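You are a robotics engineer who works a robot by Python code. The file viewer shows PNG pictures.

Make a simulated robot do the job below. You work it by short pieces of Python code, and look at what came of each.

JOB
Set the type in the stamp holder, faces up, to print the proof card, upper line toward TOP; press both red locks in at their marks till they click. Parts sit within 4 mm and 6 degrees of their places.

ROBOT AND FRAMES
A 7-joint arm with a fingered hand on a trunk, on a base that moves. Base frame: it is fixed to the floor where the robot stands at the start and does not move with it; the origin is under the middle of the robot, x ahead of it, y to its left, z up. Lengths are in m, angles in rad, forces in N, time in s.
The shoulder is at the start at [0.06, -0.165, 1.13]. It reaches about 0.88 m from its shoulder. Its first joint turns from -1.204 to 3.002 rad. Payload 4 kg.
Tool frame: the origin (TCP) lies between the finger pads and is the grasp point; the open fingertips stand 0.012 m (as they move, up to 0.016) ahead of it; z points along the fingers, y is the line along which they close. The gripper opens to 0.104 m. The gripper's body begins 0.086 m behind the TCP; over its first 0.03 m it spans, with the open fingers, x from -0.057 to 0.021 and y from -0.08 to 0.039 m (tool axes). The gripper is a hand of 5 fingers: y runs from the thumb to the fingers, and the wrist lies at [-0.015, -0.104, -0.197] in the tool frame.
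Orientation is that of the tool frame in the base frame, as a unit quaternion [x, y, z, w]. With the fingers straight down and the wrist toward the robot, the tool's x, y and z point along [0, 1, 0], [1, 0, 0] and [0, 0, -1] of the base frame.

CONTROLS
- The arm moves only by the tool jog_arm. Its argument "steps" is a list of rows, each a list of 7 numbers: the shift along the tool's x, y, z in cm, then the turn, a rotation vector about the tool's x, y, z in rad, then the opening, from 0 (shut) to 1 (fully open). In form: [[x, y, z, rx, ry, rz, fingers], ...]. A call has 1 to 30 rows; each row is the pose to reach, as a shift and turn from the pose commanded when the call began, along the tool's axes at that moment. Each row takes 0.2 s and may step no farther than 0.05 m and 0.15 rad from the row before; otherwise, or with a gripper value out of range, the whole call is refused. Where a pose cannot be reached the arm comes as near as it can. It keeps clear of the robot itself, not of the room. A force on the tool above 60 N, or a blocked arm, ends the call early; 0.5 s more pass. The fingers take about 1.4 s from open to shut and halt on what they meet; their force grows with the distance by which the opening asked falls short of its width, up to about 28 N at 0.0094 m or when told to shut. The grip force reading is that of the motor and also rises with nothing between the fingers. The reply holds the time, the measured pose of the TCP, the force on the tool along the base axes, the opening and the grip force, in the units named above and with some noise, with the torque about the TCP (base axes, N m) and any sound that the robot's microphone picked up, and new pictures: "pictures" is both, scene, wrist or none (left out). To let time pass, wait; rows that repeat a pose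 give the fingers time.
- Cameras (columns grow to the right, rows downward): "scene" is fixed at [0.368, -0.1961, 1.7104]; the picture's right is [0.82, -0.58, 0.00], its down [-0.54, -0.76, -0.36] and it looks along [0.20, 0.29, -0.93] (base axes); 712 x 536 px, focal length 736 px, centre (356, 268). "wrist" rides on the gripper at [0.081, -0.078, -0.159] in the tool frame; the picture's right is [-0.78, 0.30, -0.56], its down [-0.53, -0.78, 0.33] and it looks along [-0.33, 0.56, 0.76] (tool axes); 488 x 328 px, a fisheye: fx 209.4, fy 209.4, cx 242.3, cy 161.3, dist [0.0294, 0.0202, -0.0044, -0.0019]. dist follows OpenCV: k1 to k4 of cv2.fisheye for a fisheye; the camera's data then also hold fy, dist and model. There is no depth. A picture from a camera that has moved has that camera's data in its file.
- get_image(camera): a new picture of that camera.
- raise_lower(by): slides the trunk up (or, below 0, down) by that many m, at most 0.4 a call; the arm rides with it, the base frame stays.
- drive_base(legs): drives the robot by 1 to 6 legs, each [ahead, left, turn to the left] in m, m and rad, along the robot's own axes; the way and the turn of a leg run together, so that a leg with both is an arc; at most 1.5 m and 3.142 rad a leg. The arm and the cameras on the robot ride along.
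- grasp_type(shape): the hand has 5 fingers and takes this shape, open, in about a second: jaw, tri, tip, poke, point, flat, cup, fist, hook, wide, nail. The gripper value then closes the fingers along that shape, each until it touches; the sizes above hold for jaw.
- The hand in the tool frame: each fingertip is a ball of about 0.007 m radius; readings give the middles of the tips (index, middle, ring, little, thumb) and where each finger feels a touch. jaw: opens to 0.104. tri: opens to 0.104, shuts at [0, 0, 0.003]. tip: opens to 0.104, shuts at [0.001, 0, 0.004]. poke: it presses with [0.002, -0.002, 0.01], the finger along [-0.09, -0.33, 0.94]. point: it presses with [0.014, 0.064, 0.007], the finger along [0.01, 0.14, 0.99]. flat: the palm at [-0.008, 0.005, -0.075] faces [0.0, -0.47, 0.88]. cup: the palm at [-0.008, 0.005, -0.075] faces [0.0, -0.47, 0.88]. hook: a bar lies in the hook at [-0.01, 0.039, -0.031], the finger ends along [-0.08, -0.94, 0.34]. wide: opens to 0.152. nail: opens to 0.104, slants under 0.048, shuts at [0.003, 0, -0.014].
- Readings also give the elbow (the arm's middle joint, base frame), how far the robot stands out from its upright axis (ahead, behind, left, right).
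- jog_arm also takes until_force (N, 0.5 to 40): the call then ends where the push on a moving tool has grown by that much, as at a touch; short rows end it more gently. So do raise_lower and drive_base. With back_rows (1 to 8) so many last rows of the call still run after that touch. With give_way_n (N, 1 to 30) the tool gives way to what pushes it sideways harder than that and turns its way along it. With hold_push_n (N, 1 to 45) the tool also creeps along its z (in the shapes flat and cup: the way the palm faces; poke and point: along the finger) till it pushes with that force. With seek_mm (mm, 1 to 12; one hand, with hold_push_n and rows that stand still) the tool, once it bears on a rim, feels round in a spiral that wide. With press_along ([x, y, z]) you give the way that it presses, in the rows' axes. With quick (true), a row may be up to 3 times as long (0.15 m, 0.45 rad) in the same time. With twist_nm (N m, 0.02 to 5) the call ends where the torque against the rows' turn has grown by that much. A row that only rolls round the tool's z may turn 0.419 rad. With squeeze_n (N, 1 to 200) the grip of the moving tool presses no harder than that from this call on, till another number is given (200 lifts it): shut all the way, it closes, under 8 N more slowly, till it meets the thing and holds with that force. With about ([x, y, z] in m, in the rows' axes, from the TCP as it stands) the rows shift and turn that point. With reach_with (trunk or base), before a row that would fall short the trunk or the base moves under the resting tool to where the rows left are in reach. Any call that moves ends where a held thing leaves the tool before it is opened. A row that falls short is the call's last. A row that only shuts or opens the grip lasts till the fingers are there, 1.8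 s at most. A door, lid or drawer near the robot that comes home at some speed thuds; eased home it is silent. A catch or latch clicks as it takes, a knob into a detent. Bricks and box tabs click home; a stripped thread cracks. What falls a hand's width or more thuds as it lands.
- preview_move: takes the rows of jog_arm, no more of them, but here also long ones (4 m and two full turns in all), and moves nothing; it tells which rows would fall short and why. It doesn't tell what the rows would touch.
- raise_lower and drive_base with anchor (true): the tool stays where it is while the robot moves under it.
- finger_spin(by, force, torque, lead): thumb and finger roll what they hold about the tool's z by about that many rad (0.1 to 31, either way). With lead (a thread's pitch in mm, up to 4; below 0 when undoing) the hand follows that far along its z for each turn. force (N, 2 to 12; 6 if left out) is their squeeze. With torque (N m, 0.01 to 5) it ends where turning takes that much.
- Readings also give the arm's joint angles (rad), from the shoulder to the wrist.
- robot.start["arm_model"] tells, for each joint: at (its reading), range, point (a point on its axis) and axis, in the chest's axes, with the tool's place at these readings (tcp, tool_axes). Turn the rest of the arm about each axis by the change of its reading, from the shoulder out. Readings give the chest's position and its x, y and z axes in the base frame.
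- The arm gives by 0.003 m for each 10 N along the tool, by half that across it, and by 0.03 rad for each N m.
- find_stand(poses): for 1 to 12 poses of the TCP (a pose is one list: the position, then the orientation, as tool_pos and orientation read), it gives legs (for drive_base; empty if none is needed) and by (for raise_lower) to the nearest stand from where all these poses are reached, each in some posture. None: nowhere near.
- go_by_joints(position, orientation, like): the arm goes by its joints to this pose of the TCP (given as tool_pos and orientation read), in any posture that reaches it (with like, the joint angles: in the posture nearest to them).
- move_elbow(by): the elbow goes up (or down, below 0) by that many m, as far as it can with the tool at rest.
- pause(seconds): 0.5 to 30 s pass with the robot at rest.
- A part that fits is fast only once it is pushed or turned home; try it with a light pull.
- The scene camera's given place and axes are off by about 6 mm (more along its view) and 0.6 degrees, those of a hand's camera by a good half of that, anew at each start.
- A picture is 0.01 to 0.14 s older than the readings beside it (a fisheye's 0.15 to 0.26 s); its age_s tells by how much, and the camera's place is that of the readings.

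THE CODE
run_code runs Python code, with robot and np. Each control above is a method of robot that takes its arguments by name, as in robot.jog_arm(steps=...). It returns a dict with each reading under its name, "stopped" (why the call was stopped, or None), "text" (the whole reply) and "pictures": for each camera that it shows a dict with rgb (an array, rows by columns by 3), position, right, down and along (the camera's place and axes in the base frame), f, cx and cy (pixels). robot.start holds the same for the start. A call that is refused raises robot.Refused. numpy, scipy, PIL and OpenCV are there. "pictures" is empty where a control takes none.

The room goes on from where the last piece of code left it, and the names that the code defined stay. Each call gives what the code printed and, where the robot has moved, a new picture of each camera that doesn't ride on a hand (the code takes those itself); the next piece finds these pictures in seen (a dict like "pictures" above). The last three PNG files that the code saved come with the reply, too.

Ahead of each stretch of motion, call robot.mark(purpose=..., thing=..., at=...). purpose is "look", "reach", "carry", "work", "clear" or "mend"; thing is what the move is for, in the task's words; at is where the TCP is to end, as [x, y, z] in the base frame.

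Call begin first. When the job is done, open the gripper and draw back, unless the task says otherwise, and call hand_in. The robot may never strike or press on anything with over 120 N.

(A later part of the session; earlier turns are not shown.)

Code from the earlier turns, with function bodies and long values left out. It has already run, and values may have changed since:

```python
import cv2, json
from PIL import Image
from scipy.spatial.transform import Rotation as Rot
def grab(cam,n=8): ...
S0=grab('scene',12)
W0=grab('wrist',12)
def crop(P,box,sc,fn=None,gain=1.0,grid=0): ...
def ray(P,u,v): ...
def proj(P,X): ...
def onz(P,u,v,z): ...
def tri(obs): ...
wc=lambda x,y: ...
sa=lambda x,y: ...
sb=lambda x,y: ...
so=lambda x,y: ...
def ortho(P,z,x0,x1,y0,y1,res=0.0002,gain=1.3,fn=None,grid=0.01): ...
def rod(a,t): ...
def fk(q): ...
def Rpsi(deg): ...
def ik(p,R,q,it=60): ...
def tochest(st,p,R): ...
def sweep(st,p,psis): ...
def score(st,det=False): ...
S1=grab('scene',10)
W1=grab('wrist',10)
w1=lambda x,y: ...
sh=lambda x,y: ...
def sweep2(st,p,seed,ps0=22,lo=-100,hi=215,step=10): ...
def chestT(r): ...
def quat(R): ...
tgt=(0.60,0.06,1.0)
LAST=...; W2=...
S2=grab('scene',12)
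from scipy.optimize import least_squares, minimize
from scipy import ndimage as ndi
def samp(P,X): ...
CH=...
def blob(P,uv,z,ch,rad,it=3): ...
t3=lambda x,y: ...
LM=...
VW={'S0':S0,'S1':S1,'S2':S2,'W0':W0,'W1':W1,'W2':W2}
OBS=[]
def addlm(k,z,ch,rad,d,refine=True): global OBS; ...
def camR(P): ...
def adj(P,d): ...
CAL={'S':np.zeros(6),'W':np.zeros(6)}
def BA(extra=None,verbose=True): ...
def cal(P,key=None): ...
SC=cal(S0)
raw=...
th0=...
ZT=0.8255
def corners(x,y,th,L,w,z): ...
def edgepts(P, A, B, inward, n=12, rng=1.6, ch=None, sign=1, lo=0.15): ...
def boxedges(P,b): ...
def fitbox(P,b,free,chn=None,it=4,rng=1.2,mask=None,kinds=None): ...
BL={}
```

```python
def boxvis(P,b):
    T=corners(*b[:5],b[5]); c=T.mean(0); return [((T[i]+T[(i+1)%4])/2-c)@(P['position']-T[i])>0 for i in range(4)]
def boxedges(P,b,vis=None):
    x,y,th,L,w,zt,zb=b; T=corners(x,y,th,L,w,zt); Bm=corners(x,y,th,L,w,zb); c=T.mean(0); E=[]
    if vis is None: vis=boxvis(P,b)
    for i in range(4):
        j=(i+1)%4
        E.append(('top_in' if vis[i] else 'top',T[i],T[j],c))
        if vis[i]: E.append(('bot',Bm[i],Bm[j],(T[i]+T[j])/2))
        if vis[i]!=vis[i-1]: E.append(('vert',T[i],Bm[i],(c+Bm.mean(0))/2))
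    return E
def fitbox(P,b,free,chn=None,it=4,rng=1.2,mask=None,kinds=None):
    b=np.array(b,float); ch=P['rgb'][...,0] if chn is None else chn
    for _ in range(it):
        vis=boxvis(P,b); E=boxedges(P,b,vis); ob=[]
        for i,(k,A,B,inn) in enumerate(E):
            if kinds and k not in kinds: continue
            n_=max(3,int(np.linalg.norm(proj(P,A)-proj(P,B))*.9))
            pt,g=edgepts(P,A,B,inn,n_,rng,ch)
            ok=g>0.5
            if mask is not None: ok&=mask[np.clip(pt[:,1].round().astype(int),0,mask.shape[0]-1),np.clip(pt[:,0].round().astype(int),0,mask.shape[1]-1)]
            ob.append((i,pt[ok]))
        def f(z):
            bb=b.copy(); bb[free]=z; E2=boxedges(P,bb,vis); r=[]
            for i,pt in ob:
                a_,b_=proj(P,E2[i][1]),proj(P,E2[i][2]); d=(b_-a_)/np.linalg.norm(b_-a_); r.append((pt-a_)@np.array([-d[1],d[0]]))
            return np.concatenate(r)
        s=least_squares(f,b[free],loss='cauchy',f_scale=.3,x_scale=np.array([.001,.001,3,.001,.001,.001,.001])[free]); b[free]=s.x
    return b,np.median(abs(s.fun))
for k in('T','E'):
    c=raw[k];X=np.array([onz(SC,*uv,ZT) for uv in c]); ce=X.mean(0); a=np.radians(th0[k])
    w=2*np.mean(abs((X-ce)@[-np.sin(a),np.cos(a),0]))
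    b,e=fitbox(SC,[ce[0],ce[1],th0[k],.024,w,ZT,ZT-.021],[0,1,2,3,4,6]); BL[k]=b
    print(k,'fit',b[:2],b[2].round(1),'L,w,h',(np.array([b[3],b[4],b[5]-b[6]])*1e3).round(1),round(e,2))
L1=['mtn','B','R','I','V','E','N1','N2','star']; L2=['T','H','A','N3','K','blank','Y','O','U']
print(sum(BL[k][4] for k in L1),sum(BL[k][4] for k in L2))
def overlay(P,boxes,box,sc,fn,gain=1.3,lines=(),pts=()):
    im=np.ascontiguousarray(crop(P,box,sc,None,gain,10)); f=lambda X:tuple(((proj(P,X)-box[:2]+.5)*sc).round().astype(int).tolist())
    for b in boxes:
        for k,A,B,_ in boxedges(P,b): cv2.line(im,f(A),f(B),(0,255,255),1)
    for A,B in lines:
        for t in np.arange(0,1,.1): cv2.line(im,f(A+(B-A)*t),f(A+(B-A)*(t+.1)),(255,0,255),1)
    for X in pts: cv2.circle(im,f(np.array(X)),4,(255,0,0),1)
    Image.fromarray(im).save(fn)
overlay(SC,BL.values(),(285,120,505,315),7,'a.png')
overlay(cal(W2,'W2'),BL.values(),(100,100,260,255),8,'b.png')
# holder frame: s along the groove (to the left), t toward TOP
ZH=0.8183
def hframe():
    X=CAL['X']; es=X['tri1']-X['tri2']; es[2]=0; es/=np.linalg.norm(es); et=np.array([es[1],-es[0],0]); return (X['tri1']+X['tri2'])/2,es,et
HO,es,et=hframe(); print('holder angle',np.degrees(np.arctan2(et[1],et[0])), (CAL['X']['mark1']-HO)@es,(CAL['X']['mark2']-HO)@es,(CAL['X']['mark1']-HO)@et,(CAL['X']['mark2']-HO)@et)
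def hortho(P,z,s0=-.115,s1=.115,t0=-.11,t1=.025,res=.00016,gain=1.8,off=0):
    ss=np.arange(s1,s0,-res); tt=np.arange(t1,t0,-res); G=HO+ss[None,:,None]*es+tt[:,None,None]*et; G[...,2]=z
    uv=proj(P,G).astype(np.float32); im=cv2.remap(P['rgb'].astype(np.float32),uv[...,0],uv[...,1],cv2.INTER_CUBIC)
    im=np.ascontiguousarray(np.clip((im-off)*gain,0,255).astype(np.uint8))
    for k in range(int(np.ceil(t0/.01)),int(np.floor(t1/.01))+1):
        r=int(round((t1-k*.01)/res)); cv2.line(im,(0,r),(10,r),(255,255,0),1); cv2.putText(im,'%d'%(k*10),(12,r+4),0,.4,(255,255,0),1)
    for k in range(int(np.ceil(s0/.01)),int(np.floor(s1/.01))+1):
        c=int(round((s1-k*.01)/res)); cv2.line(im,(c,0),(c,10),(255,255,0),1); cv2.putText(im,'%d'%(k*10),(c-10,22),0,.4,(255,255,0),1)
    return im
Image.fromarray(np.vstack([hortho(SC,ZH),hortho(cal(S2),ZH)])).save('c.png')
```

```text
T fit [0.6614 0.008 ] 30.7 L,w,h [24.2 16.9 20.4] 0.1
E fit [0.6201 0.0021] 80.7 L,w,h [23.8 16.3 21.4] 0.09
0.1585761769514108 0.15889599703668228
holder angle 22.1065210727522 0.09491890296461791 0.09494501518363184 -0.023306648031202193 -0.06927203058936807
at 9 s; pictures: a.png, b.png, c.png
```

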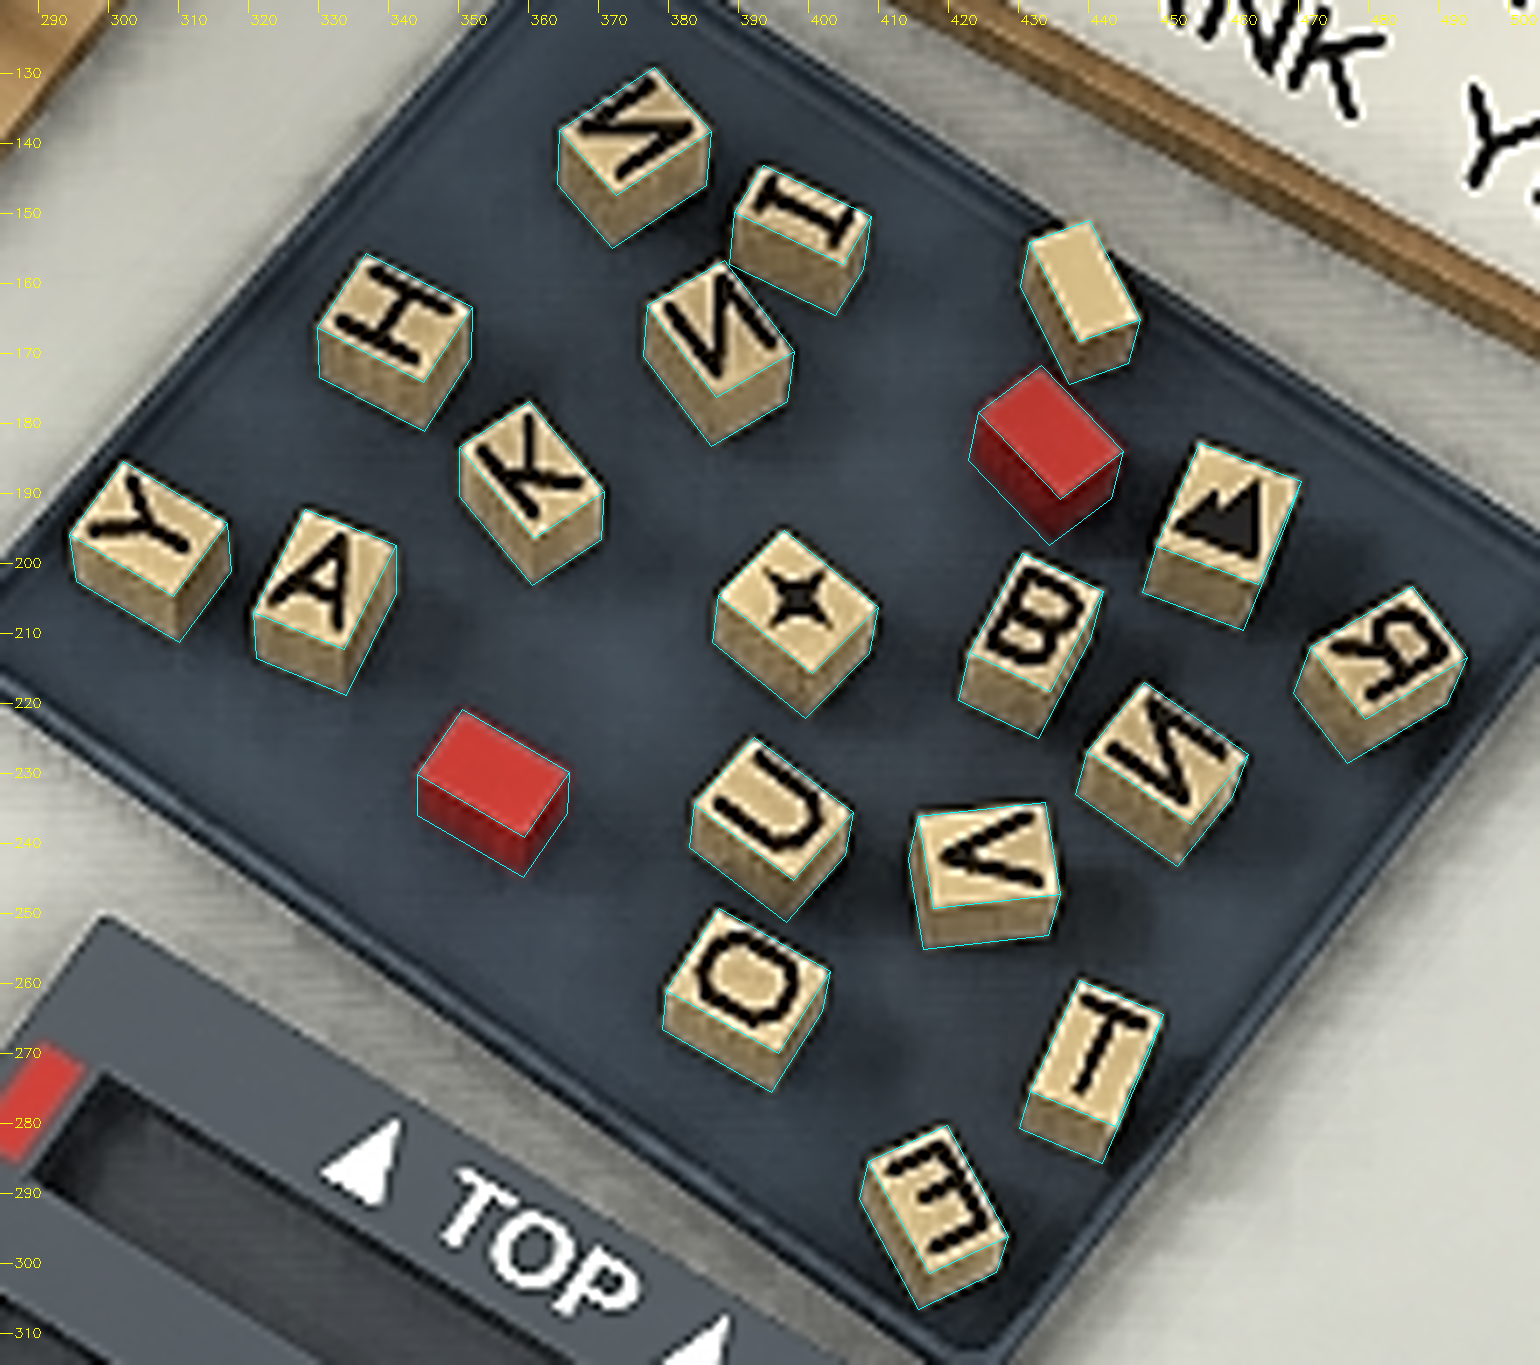

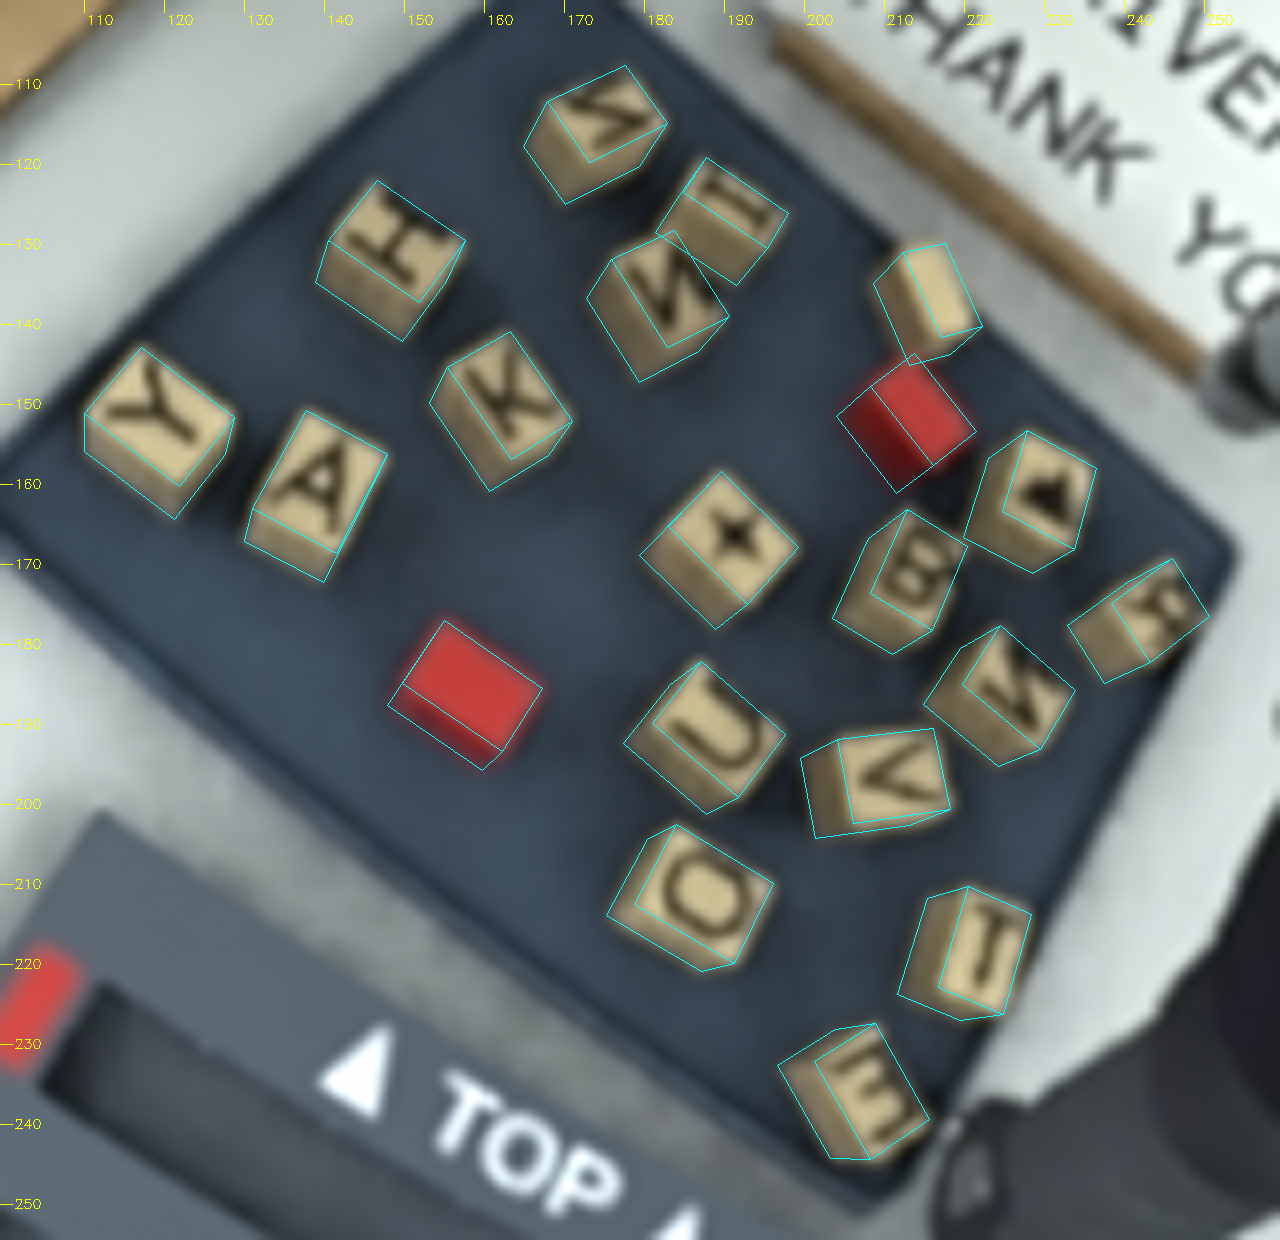

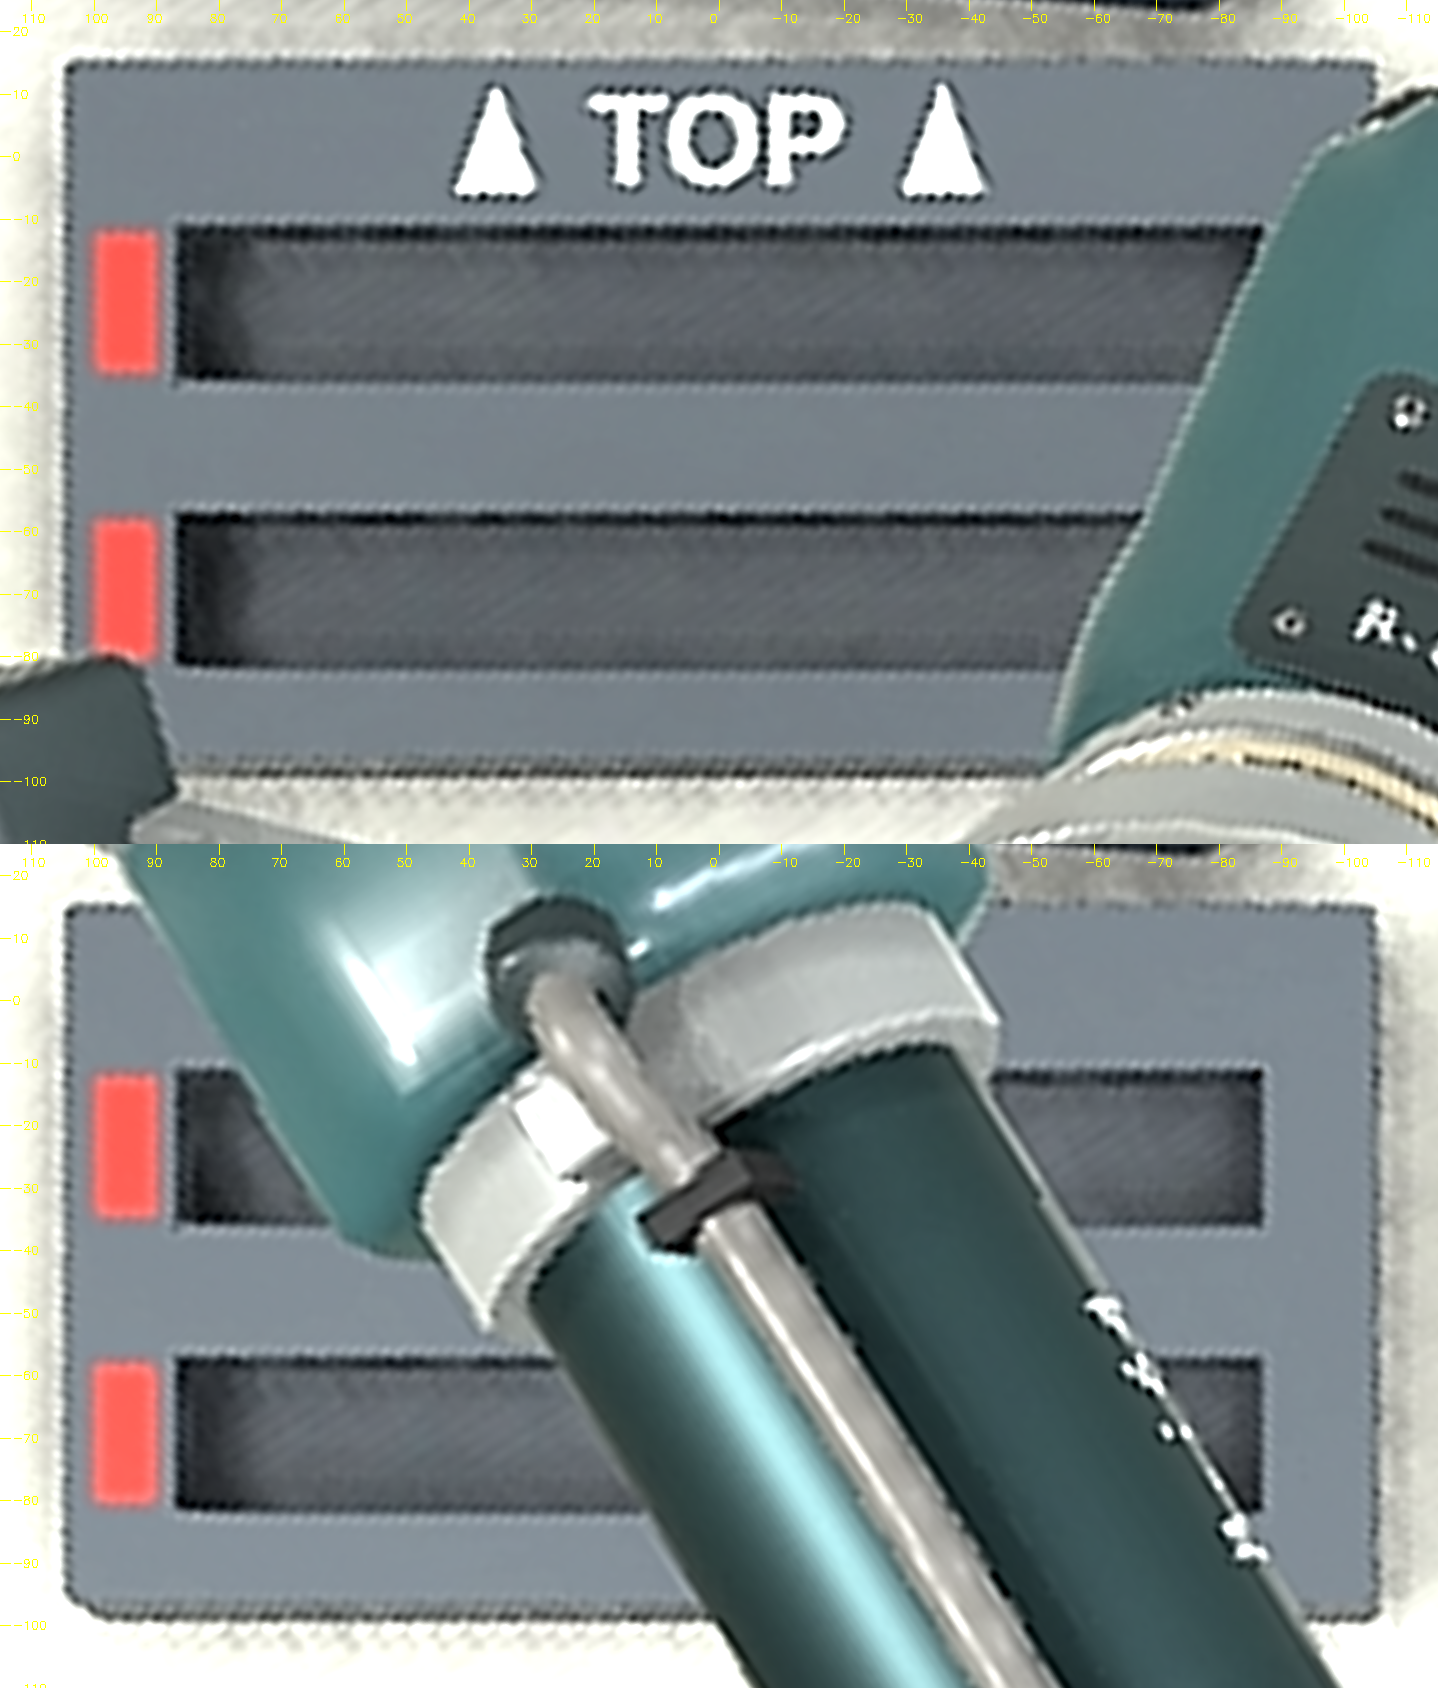

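```python
def toolpose(r): return np.array(r['tool_pos']),Rot.from_quat(r['orientation']).as_matrix()
ms=[]
for v in('W0','W1','W2'):
    p,q=VW[v]['tool']; R=Rot.from_quat(q).as_matrix(); ms.append((R.T@(VW[v]['position']-p),R.T@camR(VW[v]))); print(ms[-1][0],ms[-1][1].ravel())
MP=np.mean([m[0] for m in ms],0); MR=Rot.from_matrix([m[1] for m in ms]).mean().as_matrix()
def tool_of(P):
    R=camR(P)@MR.T; return P['position']-R@MP,R
def toolcam(P,d=None):
    Q=dict(P); Q['position']=MP.copy(); Q['right'],Q['down'],Q['along']=MR.T; return adj(Q,CAL['W'] if d is None else d)
def circ(c,r,P):
    d=c-P['position']; d/=np.linalg.norm(d); a=np.cross(d,[1,0,0]); a/=np.linalg.norm(a); b=np.cross(d,a)
    t=np.linspace(0,2*np.pi,17); q=c+r*(np.cos(t)[:,None]*a+np.sin(t)[:,None]*b); return list(zip(q[:-1],q[1:]))
tips=np.array(LAST['fingertips'])
for i,d in enumerate((None,np.zeros(6))):
    T=toolcam(W2,d); overlay(T,[],(190,120,310,285),6,'t%d.png'%i,1.6,lines=sum([circ(t,.007,T) for t in tips],[]),pts=[[0,0,0]])
Image.fromarray(np.hstack([np.array(Image.open('t%d.png'%i)) for i in(0,1)])).save('a.png')
Image.fromarray(np.vstack([hortho(cal(W1,'W1'),ZH,gain=3,off=20),hortho(cal(W0,'W0'),ZH,gain=3,off=20)])).save('b.png')
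for v in('W0','W1','W2'): c=cal(VW[v],v)['position']-HO; print(v,c@es,c@et,c[2])
c=SC['position']-HO; print('S',c@es,c@et,c[2])
def dist_box(p,b):
    a=np.radians(b[2]); d=p[:2]-b[:2]; u=abs(d@[np.cos(a),np.sin(a)])-b[3]/2; v=abs(d@[-np.sin(a),np.cos(a)])-b[4]/2
    return np.hypot(max(u,0),max(v,0))
for k,b in BL.items():
    a=np.radians(b[2]); u=np.array([np.cos(a),np.sin(a)]); s=''
    for sg,nm in((1,'idx'),(-1,'thb')):
        p=b[:2]+sg*u*(.012+.004+.007)
        s+=' %s:'%nm+str([(j,round((dist_box(p,BL[j])-.007)*1e3,1)) for j in BL if j!=k and dist_box(p,BL[j])<.015])
    print(k,s)
```

```text
[ 0.0819 -0.0794 -0.1583] [-0.7767 -0.5333 -0.3352  0.2938 -0.7774  0.5562 -0.5572  0.3335  0.7605]
[ 0.0801 -0.0779 -0.1586] [-0.7777 -0.5326 -0.334   0.2956 -0.7786  0.5535 -0.5549  0.3317  0.7629]
[ 0.0826 -0.0775 -0.1575] [-0.7769 -0.532  -0.3368  0.2936 -0.7793  0.5536 -0.557   0.3312  0.7616]
W0 -0.027339843424320633 -0.18001996967558323 0.4332645832397799
W1 0.2749468584904475 -0.02295121960547317 0.43282623279261334
W2 0.07162791474603175 -0.02876591893663667 0.3361668140026486
S -0.14731492754954115 -0.25851438276113253 0.8981367766938062
N1  idx:[] thb:[]
I  idx:[('N1', np.float64(-2.4))] thb:[]
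N2  idx:[('N1', np.float64(5.8))] thb:[]
H  idx:[] thb:[('K', np.float64(2.3))]
K  idx:[('H', np.float64(-0.5))] thb:[]
Y  idx:[] thb:[('A', np.float64(-4.0))]
A  idx:[] thb:[]
star  idx:[] thb:[]
L1  idx:[] thb:[]
U  idx:[] thb:[('V', np.float64(4.1))]
blank  idx:[] thb:[('L2', np.float64(5.3))]
L2  idx:[] thb:[('mtn', np.float64(-0.0))]
mtn  idx:[] thb:[]
B  idx:[('L2', np.float64(0.6)), ('mtn', np.float64(6.7))] thb:[]
R  idx:[] thb:[('N3', np.float64(5.4))]
N3  idx:[('B', np.float64(-4.4))] thb:[]
V  idx:[('N3', np.float64(5.4))] thb:[('U', np.float64(2.2))]
O  idx:[] thb:[]
T  idx:[] thb:[('E', np.float64(7.1))]
E  idx:[] thb:[]
at 9 s; pictures: t1.png, a.png, b.png
```

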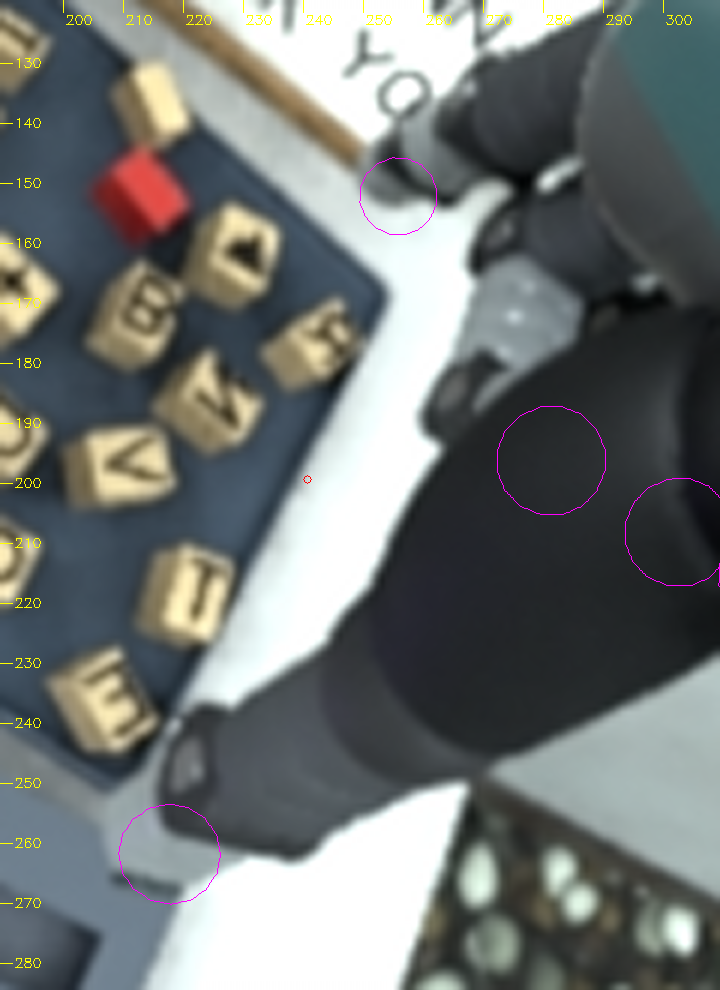

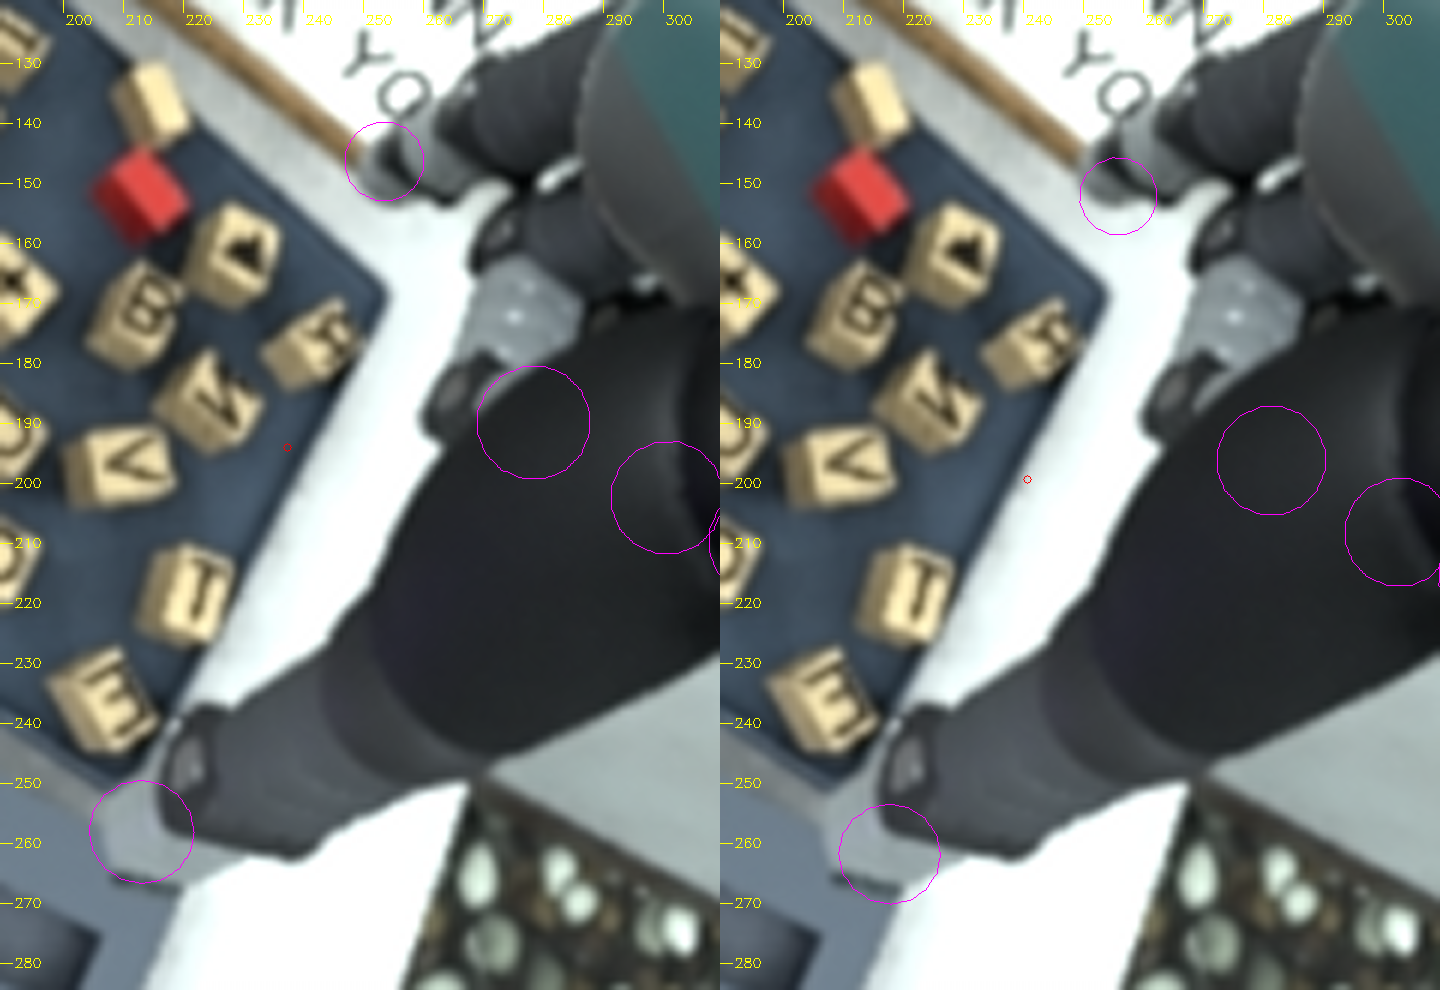

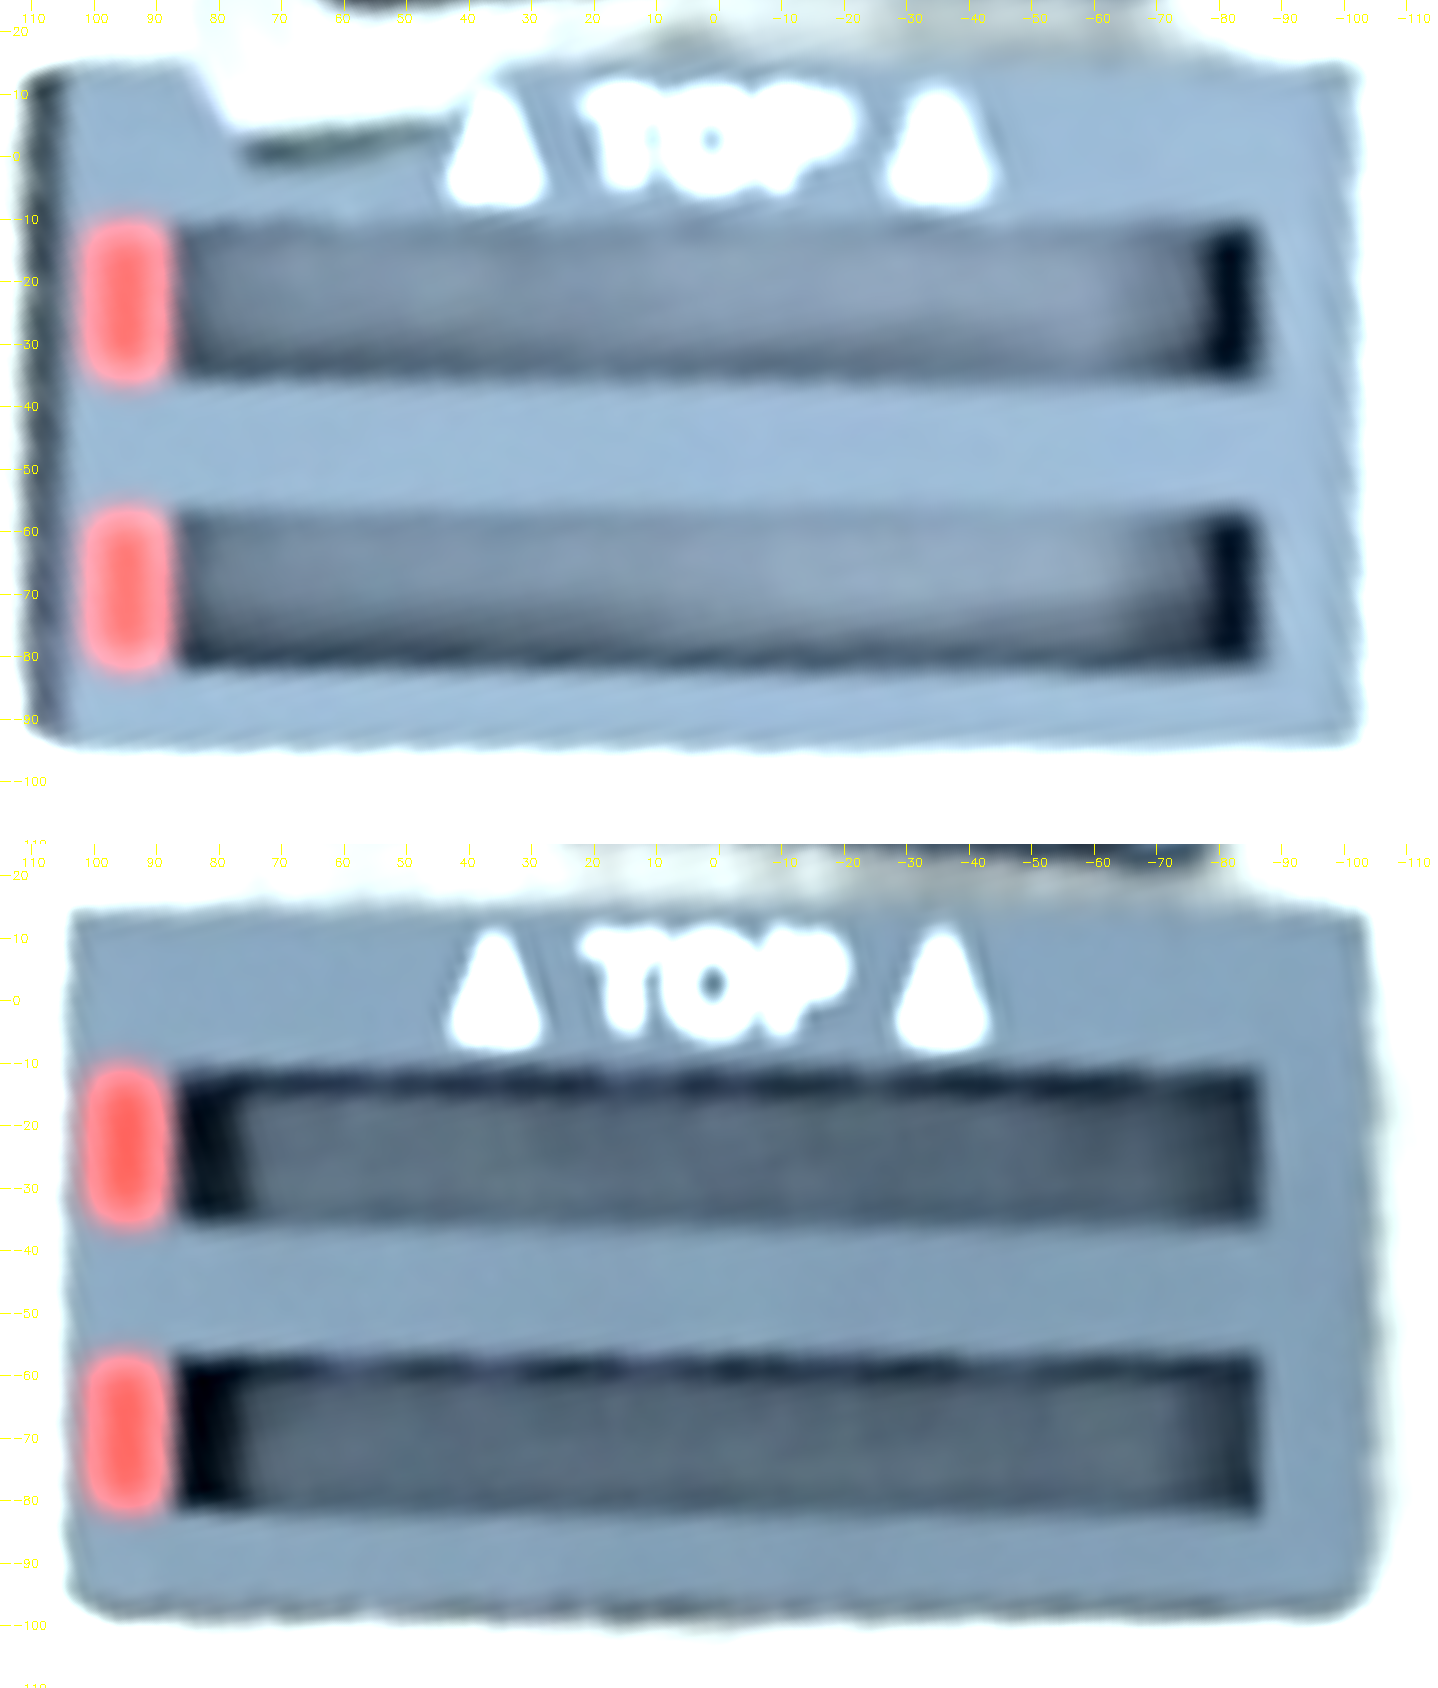

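```python
from scipy.interpolate import CubicSpline, PchipInterpolator
CMD={'p':np.array(tgt,float),'R':Rpsi(26),'g':1.0}
def psi_of(R): return np.degrees(np.arctan2(R[1,1],R[0,1]))
def rows_from(poses):
    p0,R0=CMD['p'],CMD['R']
    return [[*(R0.T@(p-p0)*100),*Rot.from_matrix(R0.T@R).as_rotvec(),float(np.clip(g,0,1))] for p,R,g in poses]
LOG=[]
def run(poses,show=True,**kw):
    global LAST
    r=robot.jog_arm(steps=np.round(rows_from(poses),5).tolist(),**kw); LAST=r; LOG.append(r['text'])
    CMD['p'],CMD['R'],CMD['g']=np.array(poses[-1][0],float),poses[-1][1],poses[-1][2]
    if r['stopped']:
        print('STOPPED',r['stopped']); CMD['p'],CMD['R']=toolpose(r)
    if show: brief(r)
    return r
KEYS0=set(robot.start.keys())
def brief(r):
    p,R=toolpose(r)
    print('t',r['time'],'p',p,'err mm',((p-CMD['p'])*1e3).round(1),'rot err deg',np.degrees(Rot.from_matrix(R@CMD['R'].T).as_rotvec()).round(2),'F',r['wrist_force'],'gap',r['finger_gap'],'gf',r['gripper_force'],'tips',r['fingertips'][0],r['fingertips'][4],{k:v for k,v in r.items() if k not in KEYS0})
def spline_poses(wps,R1,g1,vmax=0.035,wmax=0.13,rot_span=(0.0,1.0),g_span=(0,0.6),rv=None,end_step=0.006,start_step=0.01):
    # smooth path from the commanded pose through wps; turn and opening are done on the way
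    P=np.array([CMD['p']]+[np.array(w,float) for w in wps]); d=np.r_[0,np.cumsum(np.linalg.norm(np.diff(P,axis=0),axis=1)**.75)]
    sp=PchipInterpolator(d/d[-1],P); u=np.linspace(0,1,600); Q=sp(u); s=np.r_[0,np.cumsum(np.linalg.norm(np.diff(Q,axis=0),axis=1))]; Lp=s[-1]
    R0=CMD['R']
    if rv is None: rv=Rot.from_matrix(R1@R0.T).as_rotvec()
    ang=np.linalg.norm(rv); fr=np.clip((s/Lp-rot_span[0])/(rot_span[1]-rot_span[0]),0,1)
    v=np.minimum(vmax,np.minimum(np.sqrt(start_step**2+2*.012*s),np.sqrt(end_step**2+2*.008*(Lp-s))))
    cost=np.maximum(np.diff(s)/v[1:],np.diff(fr)*ang/wmax); c=np.r_[0,np.cumsum(cost)]; N=int(np.ceil(c[-1])); out=[]
    for k in range(1,N+1):
        ck=c[-1]*k/N; f=np.interp(ck,c,fr); gf=np.clip((np.interp(ck,c,s)/Lp-g_span[0])/(g_span[1]-g_span[0]),0,1)
        out.append((sp(np.interp(ck,c,u)),Rot.from_rotvec(rv*f).as_matrix()@R0,CMD['g']+(g1-CMD['g'])*gf))
    out[-1]=(P[-1],R1,g1)
    return out
NV=[3]
def look(n=6,key=None):
    ps=[robot.get_image(camera='wrist')['pictures']['wrist'] for _ in range(n)]
    P=dict(ps[-1]); P['rgb']=np.mean([p['rgb'].astype(np.float32) for p in ps],0)
    for k in('position','right','down','along'): P[k]=np.mean([p[k] for p in ps],0)
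    P['sd']=np.std([p['position'] for p in ps],0); P['each']=[p['position'] for p in ps]; P['read']=LAST
    key='W%d'%NV[0]; NV[0]+=1; VW[key]=P; P['key']=key; return P
b=BL['mtn']; hov=np.array([b[0],b[1],0.852])
robot.mark(purpose='reach',thing='mountain type block',at=[b[0],b[1],0.825])
ps=spline_poses([hov+[-0.03,-0.005,0.045],hov],Rpsi(b[2]),0.032/0.104,g_span=(0,0.7))
print(len(ps),robot.preview_move(steps=rows_from(ps))['text'])
r=run(ps); print(r['text'])
P=look(10); print(P['sd'],np.array(P['each']))
T=cal(P); p,R=tool_of(P); print(p,psi_of(R))
tips=np.array(r['fingertips'])
overlay(T,BL.values(),(130,110,320,290),7,'a.png',1.4,lines=sum([circ(p+R@t,.007,T) for t in tips[[0,4]]],[]))
```

```text
9 every row is in reach
fingertips at the last pose, as now bent (base frame): [[0.799, 0.112, 0.85], [0.751, 0.072, 0.899], [0.757, 0.057, 0.907], [0.762, 0.046, 0.913], [0.699, 0.05, 0.85]]
t 11.8 p [0.7519 0.0803 0.8496] err mm [ 1.8 -1.3 -2.4] rot err deg [ 0.    0.   -0.04] F [0.1, 0.0, -0.1] gap 0.0316 gf 0.0 tips [-0.0001, 0.0226, 0.0039] [-0.001, -0.0232, 0.0022] {"joints allow a turn about the tool's z of": [2.443, -1.222]}
time: 11.8
tool_pos: [0.7519, 0.0803, 0.8496]
orientation: [0.486, 0.874, 0.0, 0.0]
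wrist_force: [0.1, 0.0, -0.1]
ft_torque: [0.01, 0.04, 0.04]
finger_gap: 0.0316
gripper_force: 0.0
shape: tip
fingertips: [[-0.0001, 0.0226, 0.0039], [-0.0081, -0.0035, -0.0467], [-0.025, -0.0073, -0.0547], [-0.0372, -0.0078, -0.0615], [-0.001, -0.0232, 0.0022]]
joint angles: [0.991, 1.054, -1.161, 1.347, 1.271, -0.764, 0.084]
elbow: [0.3991, -0.1488, 1.104]
joints allow a turn about the tool's z of: [2.443, -1.222]
trunk travel left (down, up): [-0.694, 0.216]
robot x, y, heading: [0.0375, 0.197, 0.356]
stands out: [0.676, 0.24, 0.24, 0.525]
chest position: [0.0401, 0.1947, 1.1996]
chest axes: [[0.9365, 0.3508, -0.0024], [-0.3508, 0.9365, 0.0036], [0.0035, -0.0026, 1.0]]
[0. 0. 0.] [[0.644  0.1098 1.007 ]
 [0.644  0.1098 1.007 ]
 [0.644  0.1098 1.007 ]
 [0.644  0.1098 1.007 ]
 [0.644  0.1098 1.007 ]
 [0.644  0.1098 1.007 ]
 [0.644  0.1098 1.007 ]
 [0.644  0.1098 1.007 ]
 [0.644  0.1098 1.007 ]
 [0.644  0.1098 1.007 ]]
[0.7533 0.082  0.8487] 31.967066927172546
at 12 s; pictures: scene, a.png
```

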